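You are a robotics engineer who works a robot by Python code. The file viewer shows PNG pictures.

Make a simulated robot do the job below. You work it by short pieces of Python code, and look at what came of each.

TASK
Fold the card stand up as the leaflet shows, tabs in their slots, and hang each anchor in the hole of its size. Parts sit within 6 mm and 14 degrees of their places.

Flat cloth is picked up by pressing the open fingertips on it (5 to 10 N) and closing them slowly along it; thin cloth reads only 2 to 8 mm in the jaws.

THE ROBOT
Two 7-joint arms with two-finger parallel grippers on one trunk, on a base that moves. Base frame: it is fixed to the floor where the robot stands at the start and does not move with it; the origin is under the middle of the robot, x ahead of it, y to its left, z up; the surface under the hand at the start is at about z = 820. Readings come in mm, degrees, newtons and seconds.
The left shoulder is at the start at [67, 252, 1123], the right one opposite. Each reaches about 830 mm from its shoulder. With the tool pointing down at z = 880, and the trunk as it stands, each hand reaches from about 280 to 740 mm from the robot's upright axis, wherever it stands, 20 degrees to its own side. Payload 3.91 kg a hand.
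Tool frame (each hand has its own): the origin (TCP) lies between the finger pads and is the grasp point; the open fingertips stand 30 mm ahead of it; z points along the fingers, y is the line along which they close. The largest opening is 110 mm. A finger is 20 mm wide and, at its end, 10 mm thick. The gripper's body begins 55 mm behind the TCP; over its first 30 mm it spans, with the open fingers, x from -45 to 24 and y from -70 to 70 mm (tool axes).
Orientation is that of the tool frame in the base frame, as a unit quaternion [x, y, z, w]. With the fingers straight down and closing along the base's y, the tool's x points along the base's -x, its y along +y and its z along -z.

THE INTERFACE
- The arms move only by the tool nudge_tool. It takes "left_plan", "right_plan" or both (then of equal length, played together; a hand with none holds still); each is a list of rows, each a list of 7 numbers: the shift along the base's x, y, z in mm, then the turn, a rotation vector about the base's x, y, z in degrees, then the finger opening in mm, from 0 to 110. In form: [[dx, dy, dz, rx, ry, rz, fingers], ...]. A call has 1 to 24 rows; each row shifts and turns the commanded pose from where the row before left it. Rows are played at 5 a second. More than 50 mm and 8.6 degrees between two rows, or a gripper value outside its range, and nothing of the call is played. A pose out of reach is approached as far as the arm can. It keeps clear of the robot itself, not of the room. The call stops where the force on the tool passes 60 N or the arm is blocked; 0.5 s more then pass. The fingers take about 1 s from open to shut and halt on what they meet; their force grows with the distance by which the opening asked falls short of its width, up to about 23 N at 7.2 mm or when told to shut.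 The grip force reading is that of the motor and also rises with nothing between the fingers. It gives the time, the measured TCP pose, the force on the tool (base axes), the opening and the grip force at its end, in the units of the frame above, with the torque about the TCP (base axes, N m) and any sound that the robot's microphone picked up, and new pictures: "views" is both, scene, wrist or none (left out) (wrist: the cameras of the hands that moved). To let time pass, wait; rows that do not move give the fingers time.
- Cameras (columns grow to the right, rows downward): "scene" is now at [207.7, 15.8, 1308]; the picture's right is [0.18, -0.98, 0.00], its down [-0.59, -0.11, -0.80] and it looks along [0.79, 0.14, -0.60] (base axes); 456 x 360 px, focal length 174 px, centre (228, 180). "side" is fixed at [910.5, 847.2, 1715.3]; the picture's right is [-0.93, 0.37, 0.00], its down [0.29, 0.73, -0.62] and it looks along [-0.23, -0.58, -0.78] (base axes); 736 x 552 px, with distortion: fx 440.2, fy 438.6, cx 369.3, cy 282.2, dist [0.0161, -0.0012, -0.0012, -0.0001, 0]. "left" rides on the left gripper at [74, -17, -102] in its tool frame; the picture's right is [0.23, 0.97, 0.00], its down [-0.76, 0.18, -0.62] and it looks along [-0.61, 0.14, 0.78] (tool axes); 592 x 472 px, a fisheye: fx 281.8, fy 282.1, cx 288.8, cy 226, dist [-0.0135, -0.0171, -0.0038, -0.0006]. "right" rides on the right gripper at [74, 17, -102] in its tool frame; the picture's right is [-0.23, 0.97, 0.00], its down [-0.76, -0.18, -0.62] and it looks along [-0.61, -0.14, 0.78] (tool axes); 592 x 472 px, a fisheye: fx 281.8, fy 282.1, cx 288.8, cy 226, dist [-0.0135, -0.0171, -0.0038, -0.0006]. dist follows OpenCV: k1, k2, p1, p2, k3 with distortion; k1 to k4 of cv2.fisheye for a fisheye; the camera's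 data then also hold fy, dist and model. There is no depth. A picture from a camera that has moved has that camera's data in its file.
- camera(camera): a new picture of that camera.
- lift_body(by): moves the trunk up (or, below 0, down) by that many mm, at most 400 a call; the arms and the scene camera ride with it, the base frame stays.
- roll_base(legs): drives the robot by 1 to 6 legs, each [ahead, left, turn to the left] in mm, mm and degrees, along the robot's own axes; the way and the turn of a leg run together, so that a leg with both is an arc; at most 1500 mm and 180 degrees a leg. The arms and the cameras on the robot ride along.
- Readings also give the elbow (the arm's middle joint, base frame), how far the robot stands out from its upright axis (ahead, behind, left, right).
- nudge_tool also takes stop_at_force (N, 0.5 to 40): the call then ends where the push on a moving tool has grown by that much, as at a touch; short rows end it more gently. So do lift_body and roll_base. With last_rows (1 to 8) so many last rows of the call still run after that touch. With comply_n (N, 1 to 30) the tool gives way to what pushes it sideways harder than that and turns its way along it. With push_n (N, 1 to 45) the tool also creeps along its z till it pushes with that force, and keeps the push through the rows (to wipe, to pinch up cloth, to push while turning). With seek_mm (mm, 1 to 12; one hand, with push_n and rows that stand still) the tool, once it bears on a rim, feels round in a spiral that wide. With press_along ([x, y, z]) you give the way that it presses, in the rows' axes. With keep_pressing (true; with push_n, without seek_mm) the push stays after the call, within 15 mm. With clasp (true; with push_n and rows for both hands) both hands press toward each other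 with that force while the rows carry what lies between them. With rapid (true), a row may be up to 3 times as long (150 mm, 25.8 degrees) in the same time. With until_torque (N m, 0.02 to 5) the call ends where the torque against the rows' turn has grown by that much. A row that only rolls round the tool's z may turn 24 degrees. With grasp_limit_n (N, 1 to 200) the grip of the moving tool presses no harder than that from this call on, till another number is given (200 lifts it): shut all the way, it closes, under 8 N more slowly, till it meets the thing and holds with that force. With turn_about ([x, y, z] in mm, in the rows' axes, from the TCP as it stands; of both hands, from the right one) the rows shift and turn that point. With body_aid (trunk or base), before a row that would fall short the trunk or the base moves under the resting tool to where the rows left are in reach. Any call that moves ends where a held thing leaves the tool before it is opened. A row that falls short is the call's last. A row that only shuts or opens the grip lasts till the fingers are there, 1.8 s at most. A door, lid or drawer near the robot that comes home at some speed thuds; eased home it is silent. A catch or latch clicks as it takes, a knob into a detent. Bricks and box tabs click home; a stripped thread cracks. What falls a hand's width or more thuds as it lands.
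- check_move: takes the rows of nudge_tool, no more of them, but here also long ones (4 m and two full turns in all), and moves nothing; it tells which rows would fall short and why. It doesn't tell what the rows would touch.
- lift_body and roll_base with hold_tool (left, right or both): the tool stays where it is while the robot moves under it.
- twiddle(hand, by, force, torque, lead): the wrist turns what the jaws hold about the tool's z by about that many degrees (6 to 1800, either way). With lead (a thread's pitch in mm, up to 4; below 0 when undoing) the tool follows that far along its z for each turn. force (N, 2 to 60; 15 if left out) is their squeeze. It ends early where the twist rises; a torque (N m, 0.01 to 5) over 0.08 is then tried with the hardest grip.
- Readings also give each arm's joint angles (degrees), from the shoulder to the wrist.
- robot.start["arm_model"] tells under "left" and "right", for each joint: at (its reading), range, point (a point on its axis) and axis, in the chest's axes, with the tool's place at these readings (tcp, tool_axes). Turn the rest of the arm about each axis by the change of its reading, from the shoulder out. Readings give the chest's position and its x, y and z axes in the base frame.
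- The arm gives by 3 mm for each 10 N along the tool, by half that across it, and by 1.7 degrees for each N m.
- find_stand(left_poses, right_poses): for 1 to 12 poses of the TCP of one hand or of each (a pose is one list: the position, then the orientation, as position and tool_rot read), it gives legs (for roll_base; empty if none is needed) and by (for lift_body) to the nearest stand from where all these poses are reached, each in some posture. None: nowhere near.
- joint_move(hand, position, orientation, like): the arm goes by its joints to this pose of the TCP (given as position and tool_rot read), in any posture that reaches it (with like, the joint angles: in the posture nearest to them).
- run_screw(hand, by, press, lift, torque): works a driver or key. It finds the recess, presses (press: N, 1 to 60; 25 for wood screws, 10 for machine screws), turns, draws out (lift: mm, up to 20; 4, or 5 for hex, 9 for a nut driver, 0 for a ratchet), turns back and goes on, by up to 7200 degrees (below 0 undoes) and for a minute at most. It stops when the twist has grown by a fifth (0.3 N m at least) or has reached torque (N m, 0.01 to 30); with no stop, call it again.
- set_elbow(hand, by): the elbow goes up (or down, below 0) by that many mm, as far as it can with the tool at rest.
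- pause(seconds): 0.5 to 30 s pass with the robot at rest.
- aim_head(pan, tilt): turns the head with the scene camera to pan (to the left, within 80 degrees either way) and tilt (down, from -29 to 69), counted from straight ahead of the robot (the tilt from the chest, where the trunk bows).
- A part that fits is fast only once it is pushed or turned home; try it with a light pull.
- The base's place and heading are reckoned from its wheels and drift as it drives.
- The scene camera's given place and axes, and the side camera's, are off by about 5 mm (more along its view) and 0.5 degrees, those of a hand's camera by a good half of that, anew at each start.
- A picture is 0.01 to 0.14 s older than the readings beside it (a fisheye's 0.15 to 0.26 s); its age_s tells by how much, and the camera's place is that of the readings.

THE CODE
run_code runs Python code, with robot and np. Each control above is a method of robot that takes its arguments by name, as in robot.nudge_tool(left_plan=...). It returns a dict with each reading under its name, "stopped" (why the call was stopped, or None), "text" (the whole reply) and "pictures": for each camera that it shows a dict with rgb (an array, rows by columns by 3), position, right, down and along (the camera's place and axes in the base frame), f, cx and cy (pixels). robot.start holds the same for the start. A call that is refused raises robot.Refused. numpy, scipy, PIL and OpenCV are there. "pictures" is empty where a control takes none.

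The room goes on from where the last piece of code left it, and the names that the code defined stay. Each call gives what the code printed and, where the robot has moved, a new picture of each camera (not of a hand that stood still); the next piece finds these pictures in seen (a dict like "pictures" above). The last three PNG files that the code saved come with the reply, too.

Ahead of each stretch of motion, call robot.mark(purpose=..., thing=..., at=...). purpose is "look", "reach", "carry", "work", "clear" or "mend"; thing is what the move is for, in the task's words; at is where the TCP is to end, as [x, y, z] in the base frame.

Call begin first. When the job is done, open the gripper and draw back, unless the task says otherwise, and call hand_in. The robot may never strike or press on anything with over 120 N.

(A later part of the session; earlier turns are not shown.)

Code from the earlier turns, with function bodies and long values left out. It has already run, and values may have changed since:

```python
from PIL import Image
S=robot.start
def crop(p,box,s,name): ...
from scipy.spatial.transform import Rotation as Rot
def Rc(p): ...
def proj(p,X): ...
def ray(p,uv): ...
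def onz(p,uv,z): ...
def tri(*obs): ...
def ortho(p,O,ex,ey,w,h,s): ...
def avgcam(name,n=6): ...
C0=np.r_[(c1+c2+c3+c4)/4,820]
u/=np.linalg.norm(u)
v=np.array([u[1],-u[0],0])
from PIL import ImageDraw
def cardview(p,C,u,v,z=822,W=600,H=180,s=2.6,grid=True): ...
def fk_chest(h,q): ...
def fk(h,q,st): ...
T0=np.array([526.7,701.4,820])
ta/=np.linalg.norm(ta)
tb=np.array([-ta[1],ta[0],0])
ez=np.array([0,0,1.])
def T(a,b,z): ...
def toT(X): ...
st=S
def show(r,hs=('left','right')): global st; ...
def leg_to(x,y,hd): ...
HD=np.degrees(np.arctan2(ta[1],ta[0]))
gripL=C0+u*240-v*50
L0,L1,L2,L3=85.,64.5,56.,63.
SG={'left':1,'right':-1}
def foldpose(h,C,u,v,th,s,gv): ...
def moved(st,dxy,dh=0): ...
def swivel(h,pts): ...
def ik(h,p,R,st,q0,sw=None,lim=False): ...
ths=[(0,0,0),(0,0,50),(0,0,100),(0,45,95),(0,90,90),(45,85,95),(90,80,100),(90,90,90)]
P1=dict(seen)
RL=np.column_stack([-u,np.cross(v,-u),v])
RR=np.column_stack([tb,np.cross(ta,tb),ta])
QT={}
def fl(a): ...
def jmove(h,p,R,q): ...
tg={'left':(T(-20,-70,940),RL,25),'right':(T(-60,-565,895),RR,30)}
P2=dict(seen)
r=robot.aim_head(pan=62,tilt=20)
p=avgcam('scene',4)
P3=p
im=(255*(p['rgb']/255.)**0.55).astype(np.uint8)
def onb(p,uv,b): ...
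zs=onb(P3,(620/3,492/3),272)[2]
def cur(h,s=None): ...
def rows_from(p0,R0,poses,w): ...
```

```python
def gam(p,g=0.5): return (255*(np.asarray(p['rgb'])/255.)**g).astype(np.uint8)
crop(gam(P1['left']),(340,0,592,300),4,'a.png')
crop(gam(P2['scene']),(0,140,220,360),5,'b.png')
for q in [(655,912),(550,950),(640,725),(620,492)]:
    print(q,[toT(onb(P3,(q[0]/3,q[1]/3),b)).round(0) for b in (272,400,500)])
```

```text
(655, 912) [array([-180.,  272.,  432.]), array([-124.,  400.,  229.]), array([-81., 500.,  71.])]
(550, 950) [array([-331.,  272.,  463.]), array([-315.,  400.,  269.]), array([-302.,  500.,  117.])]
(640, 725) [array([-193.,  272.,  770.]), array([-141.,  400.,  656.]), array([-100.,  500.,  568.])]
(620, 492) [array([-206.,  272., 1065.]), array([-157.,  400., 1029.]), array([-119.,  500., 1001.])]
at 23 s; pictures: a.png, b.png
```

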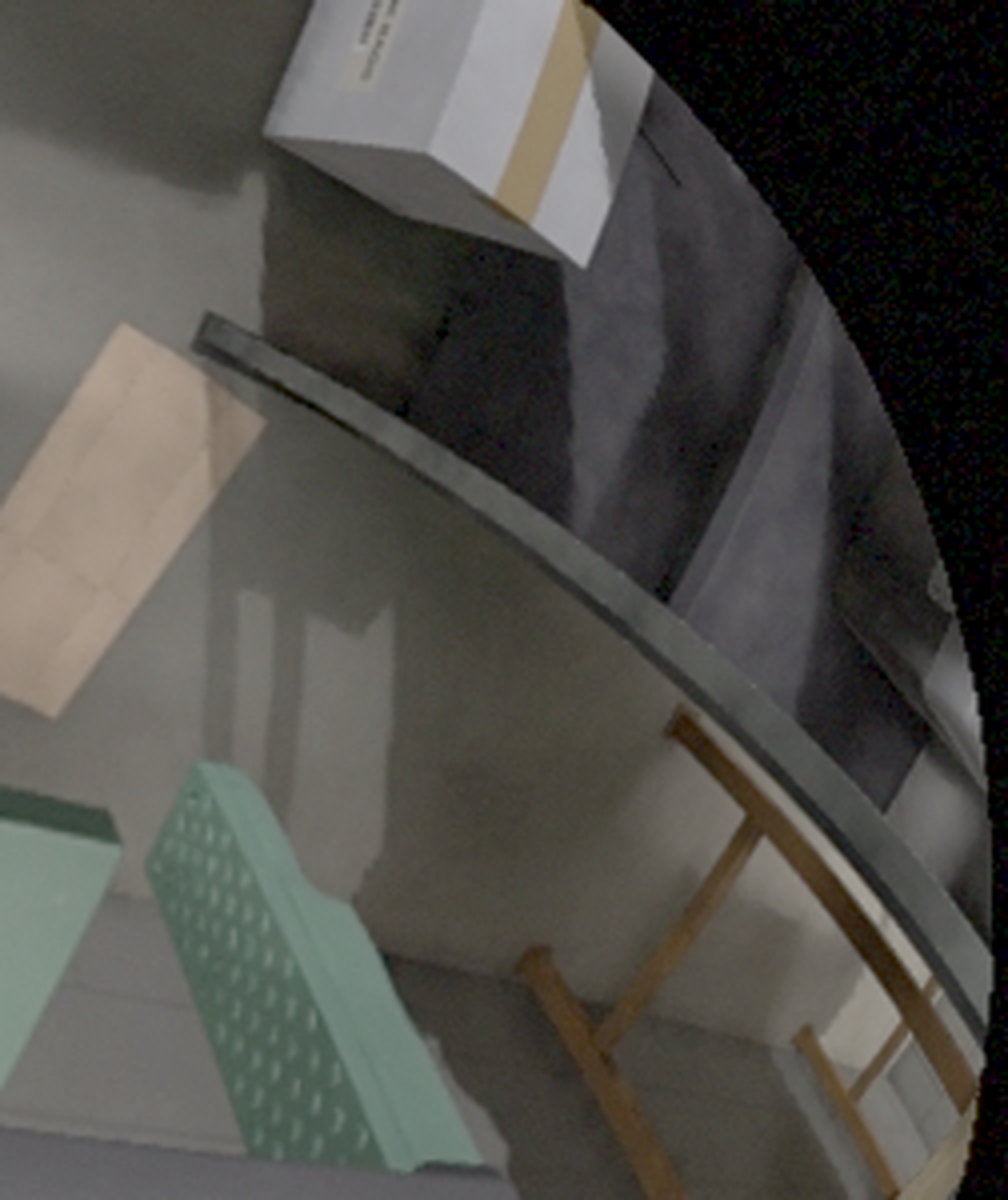

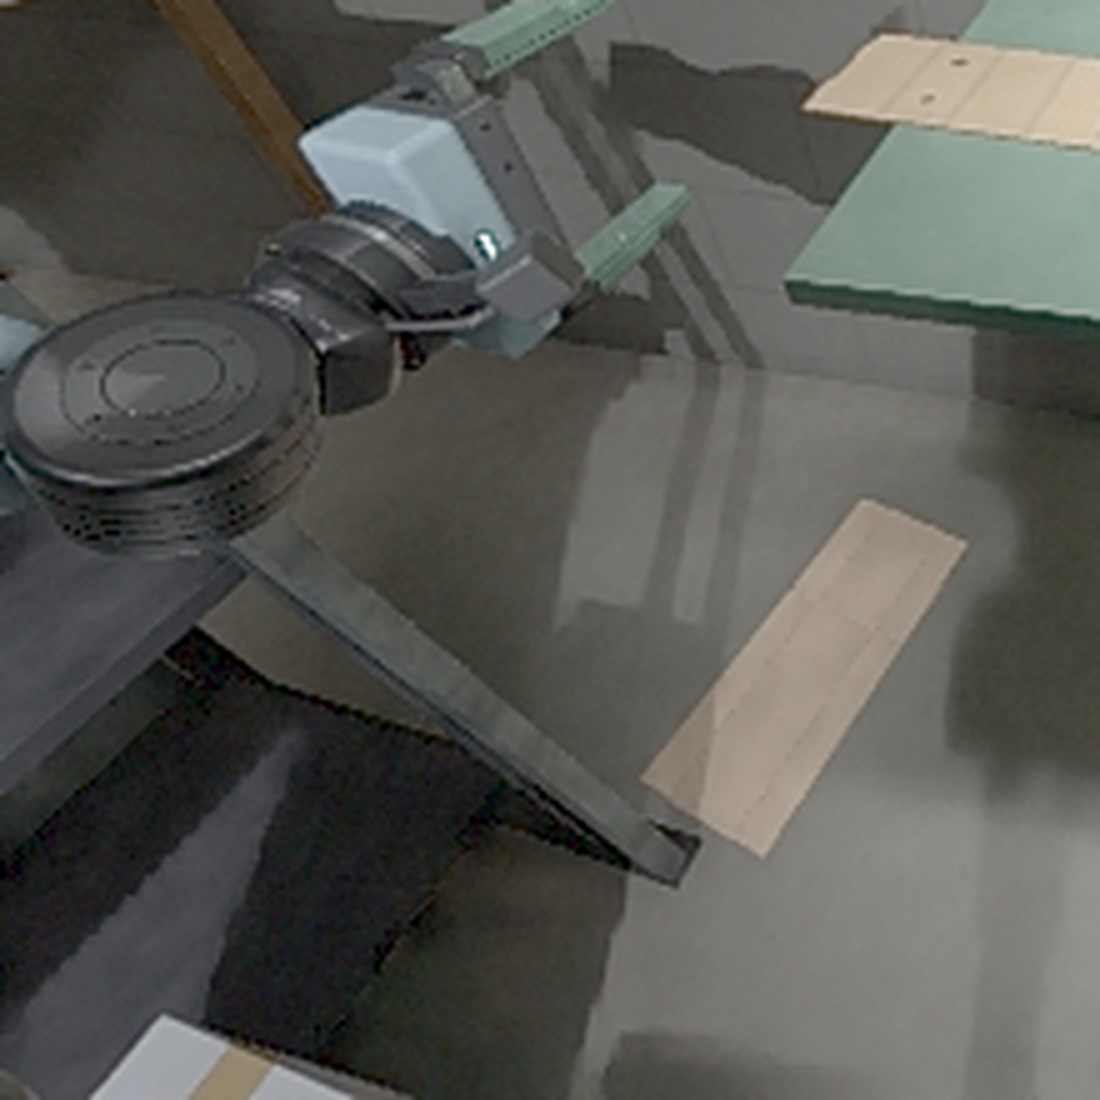

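```python
# shelf front edge runs along a: intersect viewing planes in (b,z)
def bz(p,uv):
    d=ray(p,uv); o=toT(np.array(p['position'])); return o[1:],np.array([d@tb,d[2]])
def isect(l1,l2):
    t=np.linalg.solve(np.column_stack([l1[1],-l2[1]]),l2[0]-l1[0]); return l1[0]+t[0]*l1[1]
print(isect(bz(P3,(560/3,752/3)),bz(P1['left'],(340+760/4,460/4))))
print(tri((P3,(640/3,725/3)),(P1['left'],(511,154)),(P2['scene'],(48,251.6))),toT(tri((P3,(640/3,725/3)),(P1['left'],(511,154)),(P2['scene'],(48,251.6)))[0]))
# swivel scan at the present poses
for h in ['left','right']:
    q=np.array(st[h+'_joint angles']); p,R,pts=fk(h,q,st); s0=swivel(h,pts); print(h,s0)
    for sw in np.arange(s0,10,-10):
        q,e,pts=ik(h,p,R,st,q,sw); print('  ',round(sw),q.round(0),toT(pts[3]).round(0))
```

```text
[ 5239.07 -3627.8 ]
(array([ 546.78, 1124.06,  622.72]), [5.3, 3.5, 5.9]) [-133.12  401.65  622.72]
left 114.96638125576239
   115 [  3. 109.  12. 134. 154.  53.  35.] [-418.  264. 1081.]
   105 [ -8. 101.  28. 134. 158.  49.  24.] [-432.  276. 1035.]
   95 [-61.  96.  85. 134. 163.  46.  11.] [-444.  281.  988.]
   85 [-121.  100.  149.  134.  169.   43.   -2.] [-453.  277.  940.]
   75 [-134.  109.  167.  134.  176.   42.  -16.] [-458.  266.  892.]
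   65 [-138.  117.  175.  134.  184.   42.  -30.] [-459.  247.  847.]
   55 [-139.  126.  180.  134.  191.   43.  -44.] [-457.  221.  806.]
   45 [-138.  135.  184.  134.  197.   46.  -57.] [-452.  189.  769.]
   35 [-137.  144.  188.  134.  202.   49.  -69.] [-443.  152.  738.]
   25 [-135.  153.  192.  134.  206.   52.  -80.] [-431.  111.  714.]
   15 [-133.  161.  196.  134.  208.   57.  -91.] [-416.   68.  697.]
right 98.05316458785349
   98 [-57. 142.  69. 140. 164. 104.  13.] [-226. -735.  974.]
   88 [-68. 139.  80. 140. 159. 101.   4.] [-241. -745.  927.]
   78 [-80. 139.  92. 140. 155.  98.  -5.] [-261. -747.  880.]
   68 [-92. 140. 104. 140. 152.  93. -14.] [-283. -742.  836.]
   58 [-103.  143.  115.  140.  149.   89.  -22.] [-308. -729.  794.]
   48 [-112.  148.  125.  140.  147.   84.  -30.] [-334. -708.  757.]
   38 [-120.  154.  133.  140.  146.   78.  -39.] [-362. -680.  725.]
   28 [-127.  160.  140.  140.  145.   73.  -47.] [-389. -647.  699.]
   18 [-133.  167.  146.  140.  145.   67.  -55.] [-416. -608.  681.]
at 23 s; pictures: none, as the robot has not moved
```

```python
def pathinfo(h,q0,q1,s,pr=False):
    q0=np.array(q0,float); q1=np.array(q1,float); P=[];
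    for t in np.linspace(0,1,21):
        pp,R_,pts=fk(h,q0+(q1-q0)*t,s); P.append(pp)
        if pr and round(t*20)%2==0: print('   ',round(t,1),toT(pp).round(0),toT(pts[5]).round(0),toT(pts[3]).round(0))
    P=np.array(P); d=P[-1]-P[0]; t=np.clip((P-P[0])@d/max(d@d,1e-6),0,1)
    return round(np.linalg.norm(P-P[0]-t[:,None]*d,axis=1).max()),round(min(P[0,2],P[-1,2])-P[:,2].min())
sold={'chest position':[-95.6, 483.1, 1009.3],'chest axes':[[0.7598, -0.2834, -0.5851], [0.3495, 0.9369, 0.0], [0.5482, -0.2046, 0.8109]]}
for h,q0 in [('left',[9.0, 135.7, 40.3, 106.8, 129.3, -82.6, 40.6]),('right',[137.3, 31.2, -63.4, 112.3, -66.8, 115.2, -91.3])]:
    p,R,sw=tg[h]; q,e,pts=ik(h,p,R,sold,QT[h],sw); print(h,'asked',q,pathinfo(h,q0,q,sold),'got',pathinfo(h,q0,st[h+'_joint angles'],sold))
for h,pos,R in [('left',T(-36,53,940),RL),('left',T(40,55,920),RL),('left',T(70,55,900),RL),('right',T(-60,-470,900),RR),('right',T(-60,-560,900),RR)]:
    for sw in (25,35,45,55):
        q,e,pts=ik(h,pos,R,st,QT[h],sw); print(h,toT(pos),sw,q.round(0),pathinfo(h,st[h+'_joint angles'],q,st))
```

```text
left asked [ 44.88  27.59  11.9  133.41  26.04 -52.49  99.72] (114, 42) got (98, 0)
right asked [ 54.1   21.21 -41.03 139.39 -34.66 -73.4  134.86] (203, 0) got (328, 0)
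left [-36.  53. 940.] 25 [ 45.  27.  12. 134.  25. -53. 100.] (97, 0)
left [-36.  53. 940.] 35 [ 43.  36.   8. 134.  21. -49. 112.] (97, 0)
left [-36.  53. 940.] 45 [ 42.  45.   4. 134.  16. -46. 124.] (99, 5)
left [-36.  53. 940.] 55 [ 41.  54.  -0. 134.  10. -44. 137.] (103, 16)
left [ 40.  55. 920.] 25 [ 54.  27.   4. 118.  23. -44.  99.] (64, 0)
left [ 40.  55. 920.] 35 [ 53.  35.  -2. 118.  18. -41. 111.] (58, 0)
left [ 40.  55. 920.] 45 [ 54.  44.  -8. 118.  13. -39. 124.] (55, 4)
left [ 40.  55. 920.] 55 [ 57.  52. -16. 118.   6. -37. 139.] (53, 13)
left [ 70.  55. 900.] 25 [ 56.  26.   1. 110.  22. -39.  98.] (61, 0)
left [ 70.  55. 900.] 35 [ 56.  34.  -6. 110.  17. -36. 111.] (54, 0)
left [ 70.  55. 900.] 45 [ 58.  42. -13. 110.  10. -34. 125.] (48, 2)
left [ 70.  55. 900.] 55 [ 61.  50. -21. 110.   3. -33. 140.] (43, 10)
right [ -60. -470.  900.] 25 [ 50.  19. -30. 138. -27. -66. 128.] (131, 63)
right [ -60. -470.  900.] 35 [ 56.  27. -36. 138. -28. -70. 137.] (120, 71)
right [ -60. -470.  900.] 45 [ 62.  33. -44. 138. -28. -75. 146.] (117, 79)
right [ -60. -470.  900.] 55 [ 71.  39. -53. 138. -27. -79. 155.] (124, 89)
right [ -60. -560.  900.] 25 [ 41.  23.  -9. 141.  -8. -56. 118.] (140, 12)
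right [ -60. -560.  900.] 35 [ 43.  32. -14. 141. -12. -57. 130.] (132, 20)
right [ -60. -560.  900.] 45 [ 46.  40. -20. 141. -15. -60. 141.] (125, 30)
right [ -60. -560.  900.] 55 [ 51.  49. -28. 141. -18. -63. 151.] (117, 42)
at 23 s; pictures: none, as the robot has not moved
```

```python
pos=T(10,58,930)
q,e,pts=ik('left',pos,RL,st,QT['left'],50); print(q,pathinfo('left',st['left_joint angles'],q,st,True))
robot.mark(purpose='reach',thing='card stand (left end of the flat card)',at=fl(gripL))
try:
    r=jmove('left',pos,RL,q); show(r); print(r['text'])
except robot.Refused as ex_: print('refused',ex_)
```

```text
    0.0 [-36.  52. 940.] [-226.   68.  940.] [-418.  264. 1081.]
    0.1 [-44.  38. 965.] [-227.   84.  943.] [-441.  275. 1057.]
    0.2 [-55.  25. 980.] [-228.   97.  944.] [-460.  282. 1029.]
    0.3 [-67.  15. 983.] [-228.  107.  943.] [-474.  285.  999.]
    0.4 [-74.   7. 976.] [-227.  114.  941.] [-483.  284.  966.]
    0.5 [-73.   4. 963.] [-224.  116.  937.] [-486.  280.  933.]
    0.6 [-65.   5. 947.] [-219.  115.  933.] [-483.  271.  900.]
    0.7 [-49.  12. 933.] [-212.  110.  929.] [-476.  259.  868.]
    0.8 [-29.  24. 924.] [-203.  102.  927.] [-462.  243.  839.]
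    0.9 [ -8.  40. 923.] [-192.   89.  927.] [-445.  224.  813.]
    1.0 [ 10.  58. 930.] [-179.   72.  930.] [-423.  201.  791.]
[ 49.89  48.86  -5.87 124.09  11.75 -40.56 130.35] (69, 8)
t 23.8 stopped: None {}
  left pos [557.2, 752.1, 930.9] T [ 10.25  58.27 930.9 ] q [-0.379, 0.597, -0.597, 0.379] F [-0.4, 0.0, -0.4] M [-0.02, 0.02, 0.02] w 110.1 0.0
     j [-8.6, 115.7, 21.4, 124.0, 152.9, 51.8, 41.3] elbowT [-378.85  248.69 1086.5 ]
  right pos [291.5, 318.3, 895.4] T [ -81.85 -442.02  895.4 ] q [0.585, 0.397, 0.397, 0.585] F [-0.2, -0.6, -0.2] M [-0.01, 0.0, -0.03] w 109.9 0.0
     j [-57.0, 141.9, 68.8, 139.6, 164.2, 104.4, 13.3] elbowT [-226.51 -731.75  973.7 ]
clock: 23.8
left_position: [557.2, 752.1, 930.9]
left_tool_rot: [-0.379, 0.597, -0.597, 0.379]
left_contact_force: [-0.4, 0.0, -0.4]
left_moment: [-0.02, 0.02, 0.02]
left_grip_width: 110.1
left_grasp_force: 0.0
left_joint angles: [-8.6, 115.7, 21.4, 124.0, 152.9, 51.8, 41.3]
left_elbow: [262.5, 1069.6, 1086.5]
right_position: [291.5, 318.3, 895.4]
right_tool_rot: [0.585, 0.397, 0.397, 0.585]
right_contact_force: [-0.2, -0.6, -0.2]
right_moment: [-0.01, 0.0, -0.03]
right_grip_width: 109.9
right_grasp_force: 0.0
right_joint angles: [-57.0, 141.9, 68.8, 139.6, 164.2, 104.4, 13.3]
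right_elbow: [52.4, 99.9, 973.7]
trunk travel left (down, up): [-257.0, 257.0]
robot x, y, heading: [-136.1, 635.7, -21.1]
stands out: [634.0, 321.0, 627.0, 508.0]
chest position: [-67.4, 609.1, 1010.1]
chest axes: [[0.7572, -0.2902, -0.5852], [0.3579, 0.9338, 0.0], [0.5465, -0.2095, 0.8109]]
head pan, tilt: [61.9, 20.1]
at 24 s; pictures: scene, left, side
```

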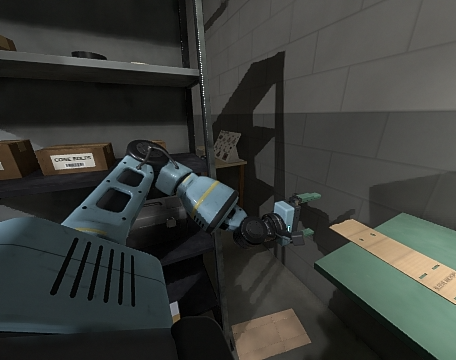

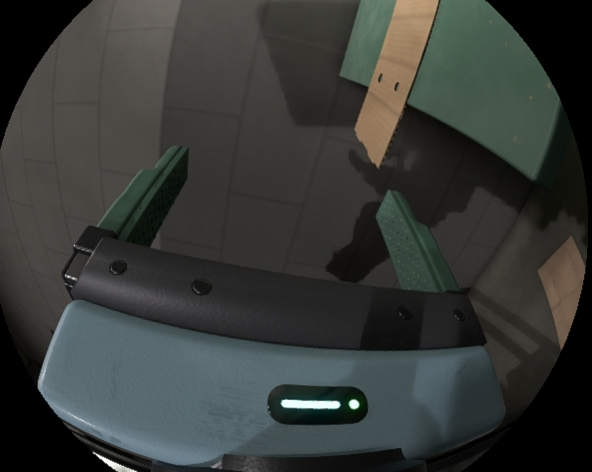

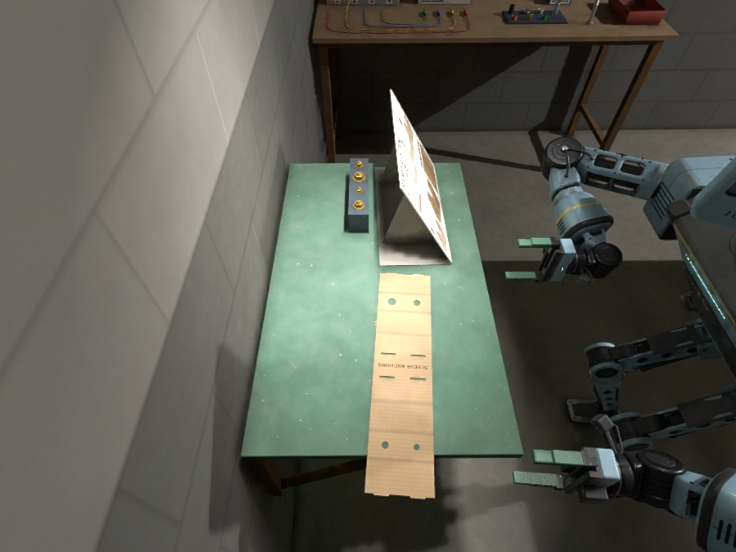

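```python
def chk(h,poses,w=0):
    try: return robot.check_move(**{h+'_plan':rows_from(*cur(h),poses,w)})['text']
    except robot.Refused as e_: return 'REFUSED '+str(e_)
def jpath(h,q1,n,q0=None):
    q0=np.array(st[h+'_joint angles'] if q0 is None else q0,float); return [fk(h,q0+(np.array(q1)-q0)*t,st)[:2] for t in np.linspace(0,1,n+1)[1:]]
pg=foldpose('left',C0+ez*30,u,v,(0,0,0),28,-50)
for sw in (35,55):
    q,e,pts=ik('left',T(100,55,880),RL,st,QT['left'],sw)
    poses=jpath('left',q,10)+[pg]+[foldpose('left',T(30,-200,822),tb,ta,t,30,-60) for t in ths]
    print(sw,len(poses),chk('left',poses))
    q,e,pts=ik('right',T(-60,-540,900),RR,st,QT['right'],sw)
    poses=jpath('right',q,10)+[foldpose('right',T(30,-200,822),tb,ta,t,30,-60) for t in ths]
    print(sw,len(poses),chk('right',poses))
for h in ['left','right']:
    for t in ths:
        p,R=foldpose(h,T(30,-200,822),tb,ta,t,30,-60)
        print(h,t,robot.find_stand(**{h+'_poses':[fl(np.r_[p,Rot.from_matrix(R).as_quat()])]})['text'].replace('\n','; '))
```

```text
35 19 left hand would fall short: row 17, 18, 19 (row 17: joint 5, 7 at its end (1 is at the shoulder); short by 26.0 mm and 25.0 degrees; another posture of the arm reaches the last pose; with body_aid the robot looks for a place from which the rows are in reach)
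35 18 right hand would fall short: row 13, 14, 15, 16, 17, 18 (row 13: joint 1, 2 at its end (1 is at the shoulder); short by 10.0 mm and 14.0 degrees; another posture of the arm reaches the last pose; with body_aid the robot looks for a place from which the rows are in reach)
55 19 left hand would fall short: row 17, 18, 19 (row 17: joint 5, 7 at its end (1 is at the shoulder); short by 26.0 mm and 25.0 degrees; another posture of the arm reaches the last pose; with body_aid the robot looks for a place from which the rows are in reach)
55 18 right hand would fall short: row 13, 14, 15, 16, 17, 18 (row 13: joint 1, 2 at its end (1 is at the shoulder); short by 11.0 mm and 16.0 degrees; another posture of the arm reaches the last pose; with body_aid the robot looks for a place from which the rows are in reach)
left (0, 0, 0) legs: []; by: 0.0
left (0, 0, 50) legs: []; by: 0.0
left (0, 0, 100) legs: []; by: 0.0
left (0, 45, 95) legs: []; by: 0.0
left (0, 90, 90) legs: []; by: 0.0
left (45, 85, 95) legs: []; by: 0.0
left (90, 80, 100) legs: []; by: 0.0
left (90, 90, 90) legs: []; by: 0.0
right (0, 0, 0) legs: []; by: 0.0
right (0, 0, 50) legs: []; by: 0.0
right (0, 0, 100) legs: []; by: 0.0
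right (0, 45, 95) legs: []; by: 0.0
right (0, 90, 90) legs: []; by: 0.0
right (45, 85, 95) legs: []; by: 0.0
right (90, 80, 100) legs: []; by: 0.0
right (90, 90, 90) legs: []; by: 0.0
at 24 s; pictures: scene, side
```

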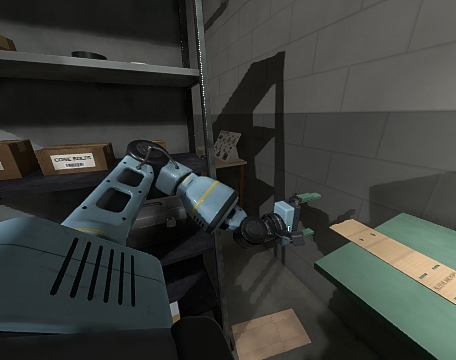

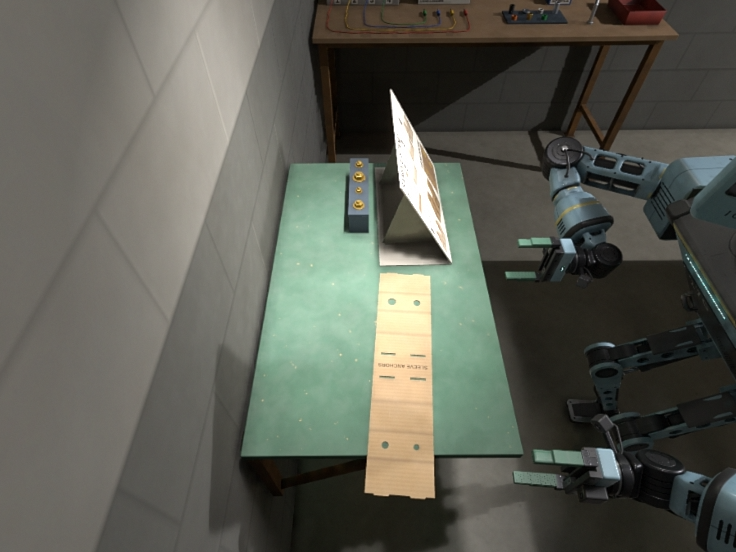

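```python
def short(t): return t.replace(' (1 is at the shoulder)','').split('; another')[0].split('; with body')[0].replace('hand would fall short','')
qL=np.array(st['left_joint angles']); qR=np.array(st['right_joint angles'])
FL=[foldpose('left',T(30,-200,822),tb,ta,t,30,-60) for t in ths]
FR=[foldpose('right',T(30,-200,822),tb,ta,t,30,-60) for t in ths]
def J(h,q): return fk(h,q,st)[:2]
def W(q,a,b,c): return np.r_[q[:4],a,b,c]
for j5 in (153,120,60):
  for j6 in (-25,-45):
    qs=[W(qL,j5,20,41+153-j5),W(qL,j5,0,41+153-j5),W(qL,j5,j6,41+153-j5)]+[W(qL,a,j6,min(194-a,140)) for a in np.linspace(j5,-20,5)[1:]]
    pre=[J('left',q) for q in qs]
    print(j5,j6,'A',short(chk('left',pre+FL[2:])))
    print(j5,j6,'B',short(chk('left',pre+[pg]+FL)))
# right arm: shoulder branch
for out in (150,250,330):
    p0,R0=cur('right'); Rm=FR[2][1]
    pre=[(T(-80,-450-out,895),R0),(T(-80,-450-out,700),R0),(T(-60,-500,760),R0)]
    print(out,short(chk('right',pre+FR)))
```

```text
153 -25 A every row is in reach
153 -25 B left : row 14, 15, 16 (row 14: joint 5, 7 at its end; short by 25.0 mm and 23.0 degrees
153 -45 A every row is in reach
153 -45 B left : row 8, 9, 10 (row 8: joint 1, 7 at its end; short by 72.0 mm and 29.0 degrees
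120 -25 A every row is in reach
120 -25 B left : row 14, 15, 16 (row 14: joint 5, 7 at its end; short by 26.0 mm and 25.0 degrees
120 -45 A every row is in reach
120 -45 B left : row 8, 9, 10 (row 8: joint 1, 7 at its end; short by 72.0 mm and 29.0 degrees
60 -25 A every row is in reach
60 -25 B left : row 14, 15, 16 (row 14: joint 5, 7 at its end; short by 26.0 mm and 25.0 degrees
60 -45 A every row is in reach
60 -45 B left : row 8, 9, 10 (row 8: joint 1, 7 at its end; short by 72.0 mm and 29.0 degrees
150 right : row 6, 7, 8, 9, 10, 11 (row 6: joint 1, 2 at its end; short by 10.0 mm and 14.0 degrees
250 right : row 6, 7, 8, 9, 10, 11 (row 6: joint 1, 2 at its end; short by 10.0 mm and 14.0 degrees
330 right : row 6, 7, 8, 9, 10, 11 (row 6: joint 1, 2 at its end; short by 10.0 mm and 14.0 degrees
at 24 s; pictures: scene, side
```

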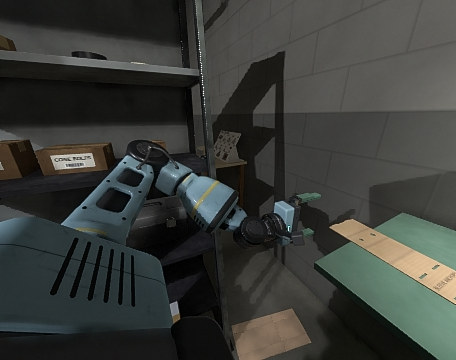

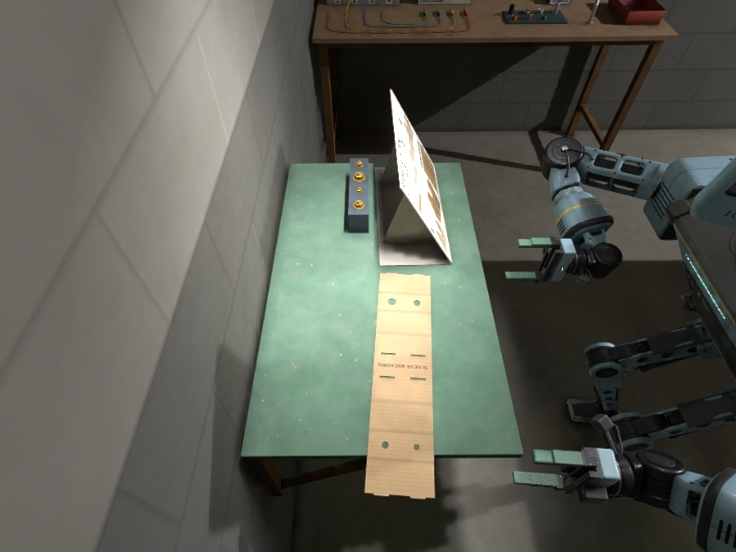

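```python
q0=[3.2, 109.4, 12.2, 133.6, 154.2, 52.6, 34.7]; q=QT['left']
for sw in (50,60,70,75,80,85,90):
    q,e,pts=ik('left',T(10,58,930),RL,st,q,sw); print(sw,q.round(0),pathinfo('left',q0,q,st),pts[3][2].round())
q0=[137.3, 31.2, -63.4, 112.3, -66.8, 115.2, -91.3]; q=QT['right']
for sw in (30,50,60,70,75,80,90):
    q,e,pts=ik('right',tg['right'][0],RR,sold,q,sw); print(sw,q.round(0),pathinfo('right',q0,q,sold),pts[3][2].round())
for h in ['left','right']: print(h,'start swivel',swivel(h,fk(h,S[h+'_joint angles'],S)[2]),'now',swivel(h,fk(h,st[h+'_joint angles'],st)[2]))
# min-norm prediction for the last small move
q,e,pts=ik('left',T(10,58,930),RL,st,[3.2, 109.4, 12.2, 133.6, 154.2, 52.6, 34.7]); print(q,swivel('left',pts))
print(robot.joint_move.__doc__)
```

```text
50 [ 50.  49.  -6. 124.  12. -41. 130.] (69, 8) 791.0
60 [ 52.  57. -13. 124.   5. -39. 144.] (70, 18) 828.0
70 [ 58.  65. -23. 124.  -2. -39. 159.] (73, 32) 870.0
75 [ 63.  69. -30. 124.  -6. -39. 166.] (74, 40) 892.0
80 [ 70.  73. -40. 124.  -9. -40. 173.] (75, 48) 914.0
85 [ 82.  76. -54. 124. -12. -41. 180.] (78, 57) 937.0
90 [ 98.  78. -72. 124. -15. -42. 187.] (85, 67) 960.0
30 [ 54.  21. -41. 139. -35. -73. 135.] (203, 0) 703.0
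50 [ 69.  33. -57. 139. -33. -84. 151.] (193, 0) 763.0
60 [ 79.  37. -67. 139. -30. -89. 159.] (191, 0) 801.0
70 [ 90.  40. -78. 139. -27. -94. 168.] (192, 0) 844.0
75 [ 96.  41. -84. 139. -26. -96. 172.] (194, 0) 866.0
80 [102.  41. -90. 139. -24. -98. 177.] (197, 0) 889.0
90 [ 114.   40. -102.  139.  -20. -102.  186.] (204, 0) 936.0
left start swivel 115.72458343744083 now 119.45521963897448
right start swivel 78.32005573042287 now 98.06101473074986
[ -7.64 117.03  19.65 124.04 152.63  52.53  43.02] 121.10027491064722
None
at 24 s; pictures: none, as the robot has not moved
```

```python
def track(h,q,poses,s=None,n=8):
    s=s or st; q=np.array(q,float); p0,R0=fk(h,q,s)[:2]; out=[]
    for p,R in poses:
        rv=Rot.from_matrix(R@R0.T).as_rotvec()
        for t in np.linspace(0,1,n+1)[1:]:
            q,e,pts=ik(h,p0+(p-p0)*t,Rot.from_rotvec(rv*t).as_matrix()@R0,s,q,lim=True)
        out.append((q.copy(),e,pts)); p0,R0=p,R
    return out
for b in (-650,-700,-740,-780):
  for z in (830,):
    pos=T(-80,b,z); q,e,pts=track('right',qR,[(pos,RR)])[-1]
    print(b,z,'local',q.round(0),round(e,1),round(swivel('right',pts)))
    s_=''
    for sw in np.arange(swivel('right',pts),40,-4):
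        q,e,pts=ik('right',pos,RR,st,q,sw)
        if int(sw)%12<4: print('      ',round(sw),q.round(0))
    for sw in (40,55,75):
        q,e,pts=ik('right',pos,RR,st,[20,50,0,135,0,-30,130],sw); print('    like',sw,q.round(0),pathinfo('right',qR,q,st))
```

```text
-650 830 local [-56. 100.  54. 134. 138.  65.  29.] 0.0 110
       110 [-56. 100.  54. 134. 138.  65.  29.]
       98 [-120.  100.  122.  134.  139.   57.   19.]
       86 [-149.  108.  156.  134.  141.   50.    9.]
       74 [-157.  118.  169.  134.  146.   43.   -4.]
       62 [-159.  129.  177.  134.  154.   37.  -20.]
       50 [-160.  140.  182.  134.  166.   33.  -38.]
    like 40 [ 21.  32.   6. 134.  -3. -32. 125.] (164, 0)
    like 55 [ 20.  45.  -0. 134. -20. -35. 151.] (140, 1)
    like 75 [ 23.  63. -12. 134. -34. -44. 178.] (111, 24)
-700 830 local [-55.  92.  55. 130. 133.  54.  34.] 0.0 110
       110 [-55.  92.  55. 130. 133.  54.  34.]
       98 [-167.  100.  172.  130.  135.   46.   24.]
       86 [-170.  110.  180.  130.  140.   38.   12.]
       74 [-168.  120.  185.  130.  149.   32.   -4.]
       62 [-166.  131.  189.  130.  163.   27.  -26.]
       50 [-163.  141.  193.  130.  182.   25.  -51.]
    like 40 [ 19.  31.  16. 130.  16. -27. 109.] (183, 0)
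    like 55 [ 15.  43.  11. 130.  -7. -26. 141.] (158, 0)
    like 75 [ 11.  61.   5. 130. -32. -32. 178.] (126, 6)
-740 830 local [-55.  87.  56. 126. 128.  46.  40.] 0.0 110
       110 [-55.  87.  56. 126. 128.  46.  40.]
       98 [ -7.  78.  15. 126. 131.  38.  29.]
       86 [  1.  68.  13. 126. 138.  30.  15.]
       74 [  6.  58.  14. 126. 151.  23.  -5.]
       62 [ 11.  48.  17. 126. 174.  20. -34.]
       50 [ 15.  38.  20. 126. 199.  21. -66.]
    like 40 [ 19.  31.  23. 126.  34. -25.  94.] (197, 0)
    like 55 [ 13.  43.  19. 126.   8. -20. 128.] (172, 0)
    like 75 [  6.  59.  14. 126. -31. -24. 178.] (140, 0)
-780 830 local [-54.  83.  57. 121. 121.  39.  47.] 0.0 109
       109 [-54.  83.  57. 121. 121.  39.  47.]
       97 [-17.  75.  27. 121. 125.  30.  37.]
       85 [ -4.  66.  21. 121. 133.  22.  22.]
       73 [  3.  57.  21. 121. 154.  15.  -6.]
       61 [ 10.  48.  23. 121. 191.  14. -49.]
       49 [ 15.  38.  26. 121. 220.  19. -85.]
    like 40 [ 19.  31.  28. 121.  51. -25.  79.] (210, 0)
    like 55 [ 13.  43.  24. 121.  29. -16. 109.] (186, 0)
    like 75 [  3.  58.  21. 121. -30. -16. 179.] (153, 0)
at 24 s; pictures: none, as the robot has not moved
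```

```python
pos=T(-85,-732,835)
q,e,pts=ik('right',pos,RR,st,[20,50,0,135,0,-30,130],60); print(q,pathinfo('right',qR,q,st,True))
robot.mark(purpose='mend',thing='right arm posture for the card stand',at=fl(pos))
try:
    r=jmove('right',pos,RR,q); show(r)
except robot.Refused as ex_: print('refused',ex_)
```

```text
0.0 [ -81. -441.  896.] [-271. -439.  896.] [-226. -735.  974.]
    0.1 [ -64. -468.  956.] [-245. -487.  903.] [-260. -779. 1002.]
    0.2 [ -69. -492. 1006.] [-228. -538.  913.] [-303. -817. 1021.]
    0.3 [ -88. -513. 1035.] [-221. -588.  923.] [-352. -847. 1028.]
    0.4 [-109. -532. 1039.] [-224. -636.  929.] [-404. -869. 1022.]
    0.5 [-123. -553. 1020.] [-234. -678.  930.] [-454. -882. 1003.]
    0.6 [-127. -581.  987.] [-248. -713.  922.] [-499. -885.  972.]
    0.7 [-120. -616.  945.] [-262. -736.  907.] [-535. -878.  932.]
    0.8 [-108. -657.  903.] [-273. -748.  886.] [-561. -861.  885.]
    0.9 [ -95. -697.  865.] [-278. -747.  860.] [-573. -835.  835.]
    1.0 [ -85. -732.  835.] [-275. -732.  835.] [-572. -800.  785.]
[ 10.85  46.71  17.38 128.1   -3.69 -21.37 142.54] (161, 0)
t 29.2 stopped: None {}
  left pos [557.5, 752.0, 930.5] T [ 10.56  58.29 930.5 ] q [-0.378, 0.598, -0.596, 0.379] F [0.7, -0.2, 0.8] M [-0.01, 0.01, -0.06] w 110.1 0.1
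     j [-8.6, 115.7, 21.4, 124.0, 153.0, 51.8, 41.3] elbowT [-377.52  245.24 1087.  ]
  right pos [184.6, 49.7, 835.6] T [ -85.11 -731.1   835.6 ] q [0.583, 0.4, 0.401, 0.582] F [0.4, -0.1, 0.5] M [0.0, 0.01, -0.01] w 109.9 0.1
     j [6.9, 55.8, 14.9, 128.2, -23.6, -24.0, 168.4] elbowT [-565.97 -831.15  825.1 ]
at 29 s; pictures: scene, right, side
```

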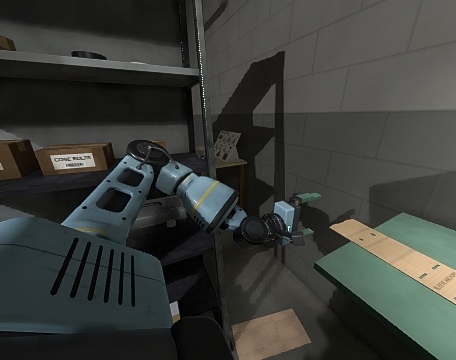

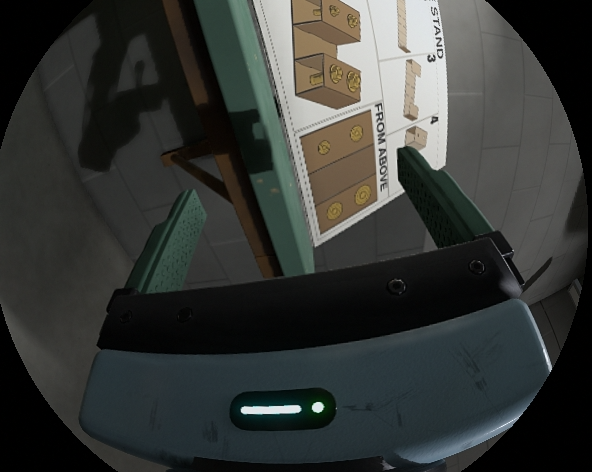

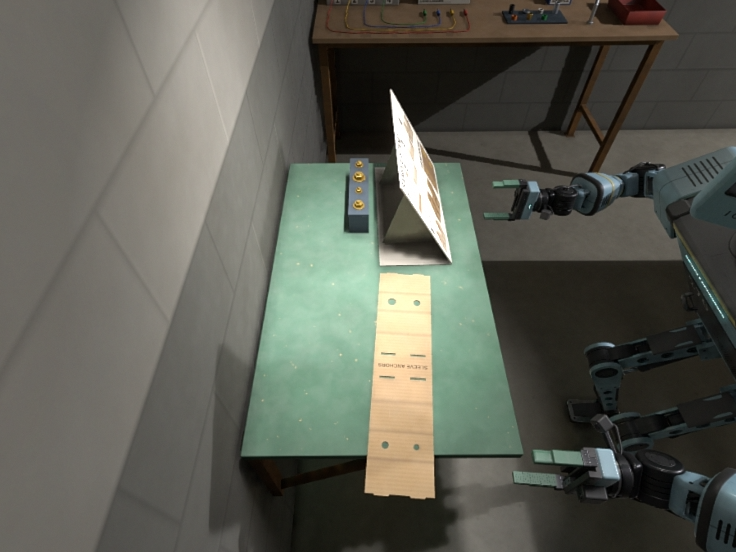

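```python
print(short(chk('right',[(T(-90,-440,822),RR)]+FR)))
def box(x,y,z,n=4): return np.array([[a,b,c] for a in np.linspace(*x,n) for b in np.linspace(*y,n) for c in np.linspace(*z,n)])
def cloud(h,w):
    s=-SG[h]
    return dict(f1=box((-10,10),(w/2,w/2+12),(-55,30)),f2=box((-10,10),(-w/2-12,-w/2),(-55,30)),body=box((-27,27),(-70,70),(-110,-55)),mot=box((-45,-27),(-22,22),(-105,-55)),
                cam=box((55,105),sorted((s*-3,s*42)),(-140,-90)),wr=box((-40,40),(-40,40),(-150,-110)),j6=box((-55,55),(-55,55),(-235,-145)))
def tdist(X):
    d=X-T0; a=d@ta; b=d@tb; z=X[:,2]
    e=np.stack([np.maximum(-6-a,a-556),np.maximum(b-0,-940-b),np.maximum(z-820,795-z)],1)
    return (np.linalg.norm(np.maximum(e,0),axis=1)+np.minimum(e.max(1),0)).min()
def clear(h,p,R,w): return {k:round(tdist(c@R.T+p)) for k,c in cloud(h,w).items()}
qL=np.array(st['left_joint angles'])
for pos in [T(60,60,900),T(80,70,880),T(80,90,880),T(80,110,880),T(60,130,880),T(40,150,890)]:
    q=np.array([50,50,0,120,0,-30,130.])
    for sw in np.arange(50,100,1.):
        q,e,pts=ik('left',pos,RL,st,q,sw)
        if q[6]>168: break
    cl=min(min(clear('left',*J('left',qL+(q-qL)*t),110).values()) for t in np.linspace(0,1,21))
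    print(toT(pos),sw,q.round(0),pathinfo('left',qL,q,st),'clear',cl,'elbow b max',max(toT(fk('left',qL+(q-qL)*t,st)[2][3])[1] for t in np.linspace(0,1,11)).round())
```

```text
every row is in reach
[ 60.  60. 900.] 74.0 [ 73.  63. -42. 112. -11. -34. 169.] (70, 42) clear 39 elbow b max 285.0
[ 80.  70. 880.] 72.0 [ 72.  60. -41. 106. -14. -30. 169.] (72, 33) clear 47 elbow b max 285.0
[ 80.  90. 880.] 72.0 [ 69.  61. -38. 104. -13. -26. 169.] (65, 26) clear 57 elbow b max 285.0
[ 80. 110. 880.] 73.0 [ 68.  63. -36. 103. -13. -23. 170.] (61, 20) clear 59 elbow b max 285.0
[ 60. 130. 880.] 74.0 [ 60.  66. -29. 105. -12. -21. 170.] (53, 13) clear 63 elbow b max 285.0
[ 40. 150. 890.] 76.0 [ 52.  69. -20. 107. -11. -19. 170.] (52, 9) clear 63 elbow b max 285.0
at 29 s; pictures: scene, side
```

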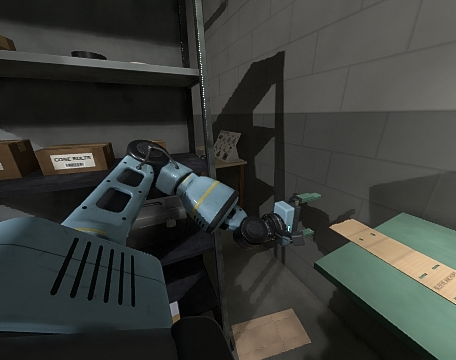

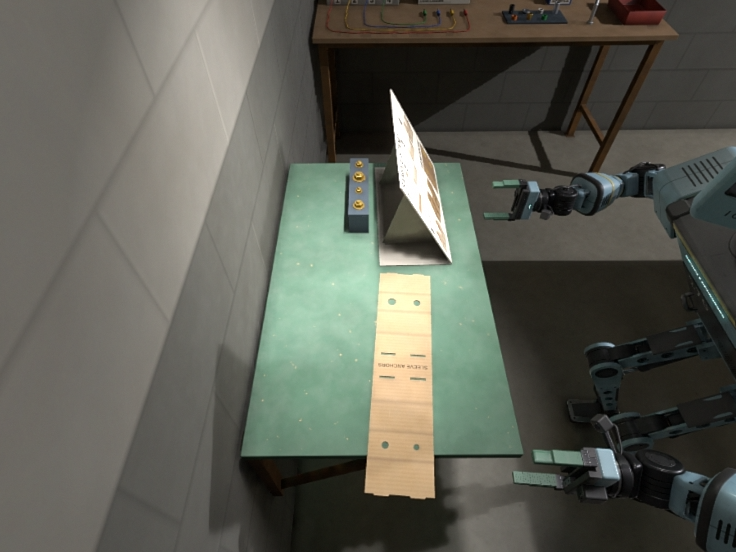

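```python
PL1=avgcam('left',4)
pos=T(75,112,872)
q,e,pts=ik('left',pos,RL,st,[60,60,-30,105,-10,-25,165],68); print(q,pathinfo('left',qL,q,st))
robot.mark(purpose='reach',thing='card stand (left end of the flat card)',at=fl(gripL))
r=robot.aim_head(pan=22,tilt=48)
try:
    r=jmove('left',pos,RL,q); show(r)
except robot.Refused as ex_: print('refused',ex_)
print(short(chk('left',[pg]+FL)))
```

```text
[ 61.59  59.52 -27.74 102.98  -8.18 -22.02 160.54] (58, 11)
t 35.4 stopped: None {}
  left pos [637.6, 778.7, 872.0] T [ 75.72 111.98 872.  ] q [-0.379, 0.599, -0.596, 0.378] F [-0.2, -1.1, 0.0] M [-0.03, -0.04, -0.01] w 110.1 0.0
     j [62.0, 59.9, -28.2, 102.9, -8.0, -22.1, 160.8] elbowT [-403.16  232.79  850.1 ]
  right pos [184.6, 49.8, 835.8] T [ -85.14 -731.    835.8 ] q [0.583, 0.4, 0.401, 0.582] F [-0.3, 1.8, 0.3] M [0.01, -0.04, -0.01] w 109.9 0.0
     j [6.9, 55.8, 15.0, 128.3, -23.6, -24.0, 168.4] elbowT [-565.97 -831.15  825.1 ]
every row is in reach
at 35 s; pictures: scene, left, side
```

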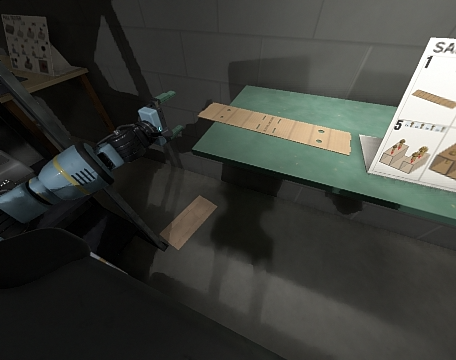

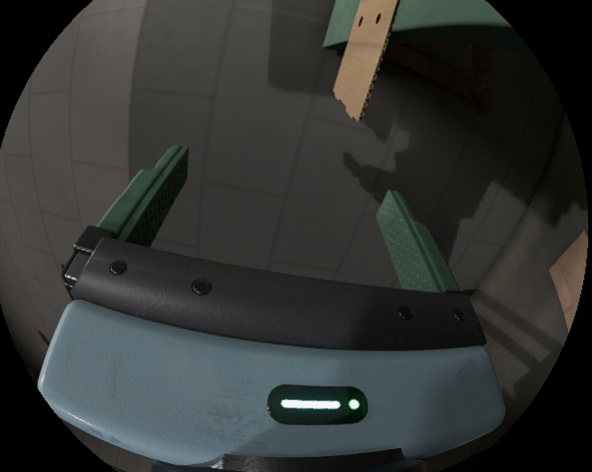

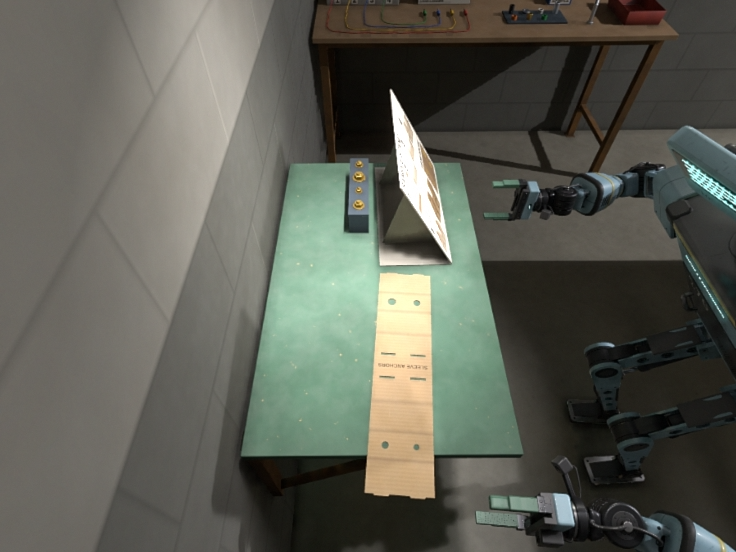

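```python
PL2=avgcam('left',6)
def zoom(p,box,s,name=None,g=0.8,lines=(),pts=(),step=10):
    im=Image.fromarray(gam(p,g)).crop(box); im=im.resize((int(im.width*s),int(im.height*s)),Image.BICUBIC); d=ImageDraw.Draw(im)
    f=lambda uv:((uv[0]+0.5-box[0])*s,(uv[1]+0.5-box[1])*s)
    for x in range((box[0]//step+1)*step,box[2],step):
        X=f((x,0))[0]; d.line([X,0,X,8],fill='yellow'); d.text((X-8,9),str(x),fill='yellow')
    for y in range((box[1]//step+1)*step,box[3],step):
        Y=f((0,y))[1]; d.line([0,Y,8,Y],fill='yellow'); d.text((10,Y-5),str(y),fill='yellow')
    for ln in lines:
        col='red'
        if isinstance(ln,tuple): ln,col=ln
        ln=np.array(ln); dense=np.vstack([np.linspace(a,b,12) for a,b in zip(ln[:-1],ln[1:])])
        uv=proj(p,dense)
        for a,b in zip(uv[:-1],uv[1:]):
            if np.abs(np.r_[a,b]).max()<2000: d.line([f(a),f(b)],fill=col,width=1)
    for X in pts:
        x,y=f(proj(p,X)); d.ellipse([x-3,y-3,x+3,y+3],outline='cyan')
    if name: im.save(name)
    return im
def cardlines(C,u,v,thL=(0,0,0),thR=(0,0,0),off=0.):
    # C: centre of the base on the hinge plane; off: offset toward the inner (top) face
    Ls=[]; Wd=65.
    for sg,th,rad in ((1,thL,(6,7.3)),(-1,thR,(9,10.3))):
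        o=sg*u; P=C.copy(); ang=0
        for i,L in enumerate((L0,L1,L2,L3)):
            if i: ang+=np.radians(th[i-1])
            d=np.cos(ang)*o+np.sin(ang)*ez; n=-np.sin(ang)*o+np.cos(ang)*ez
            X=lambda s_,w_,P=P,d=d,n=n: P+d*s_+v*w_+n*off
            Ls.append([X(0,-Wd),X(L,-Wd),X(L,Wd),X(0,Wd)])
            for k,sv in enumerate((-1,1)):
                if i==0: Ls.append([X(26.5,17*sv),X(31.5,17*sv),X(31.5,51*sv),X(26.5,51*sv),X(26.5,17*sv)])
                if i==2: Ls.append([X(28+rad[k]*np.cos(t),31*sv+rad[k]*np.sin(t)) for t in np.linspace(0,2*np.pi,13)])
                if i==3: Ls.append([X(L,19*sv),X(L+3,19*sv),X(L+3,49*sv),X(L,49*sv)])
            P=P+d*L
    return Ls
tabl=[([T(556,0,820),T(0,0,820),T(0,-939,820)],'blue')]
cl=cardlines(C0+ez*2,u,v)+tabl
zoom(PL2,(310,0,440,135),9,'a.png',lines=cl)
zoom(PL1,(330,0,560,200),6,'b.png',lines=cl)
zoom(PL2,(60,120,520,340),3.2,'c.png',step=20)
```

```text
at 35 s; pictures: a.png, b.png, c.png
```

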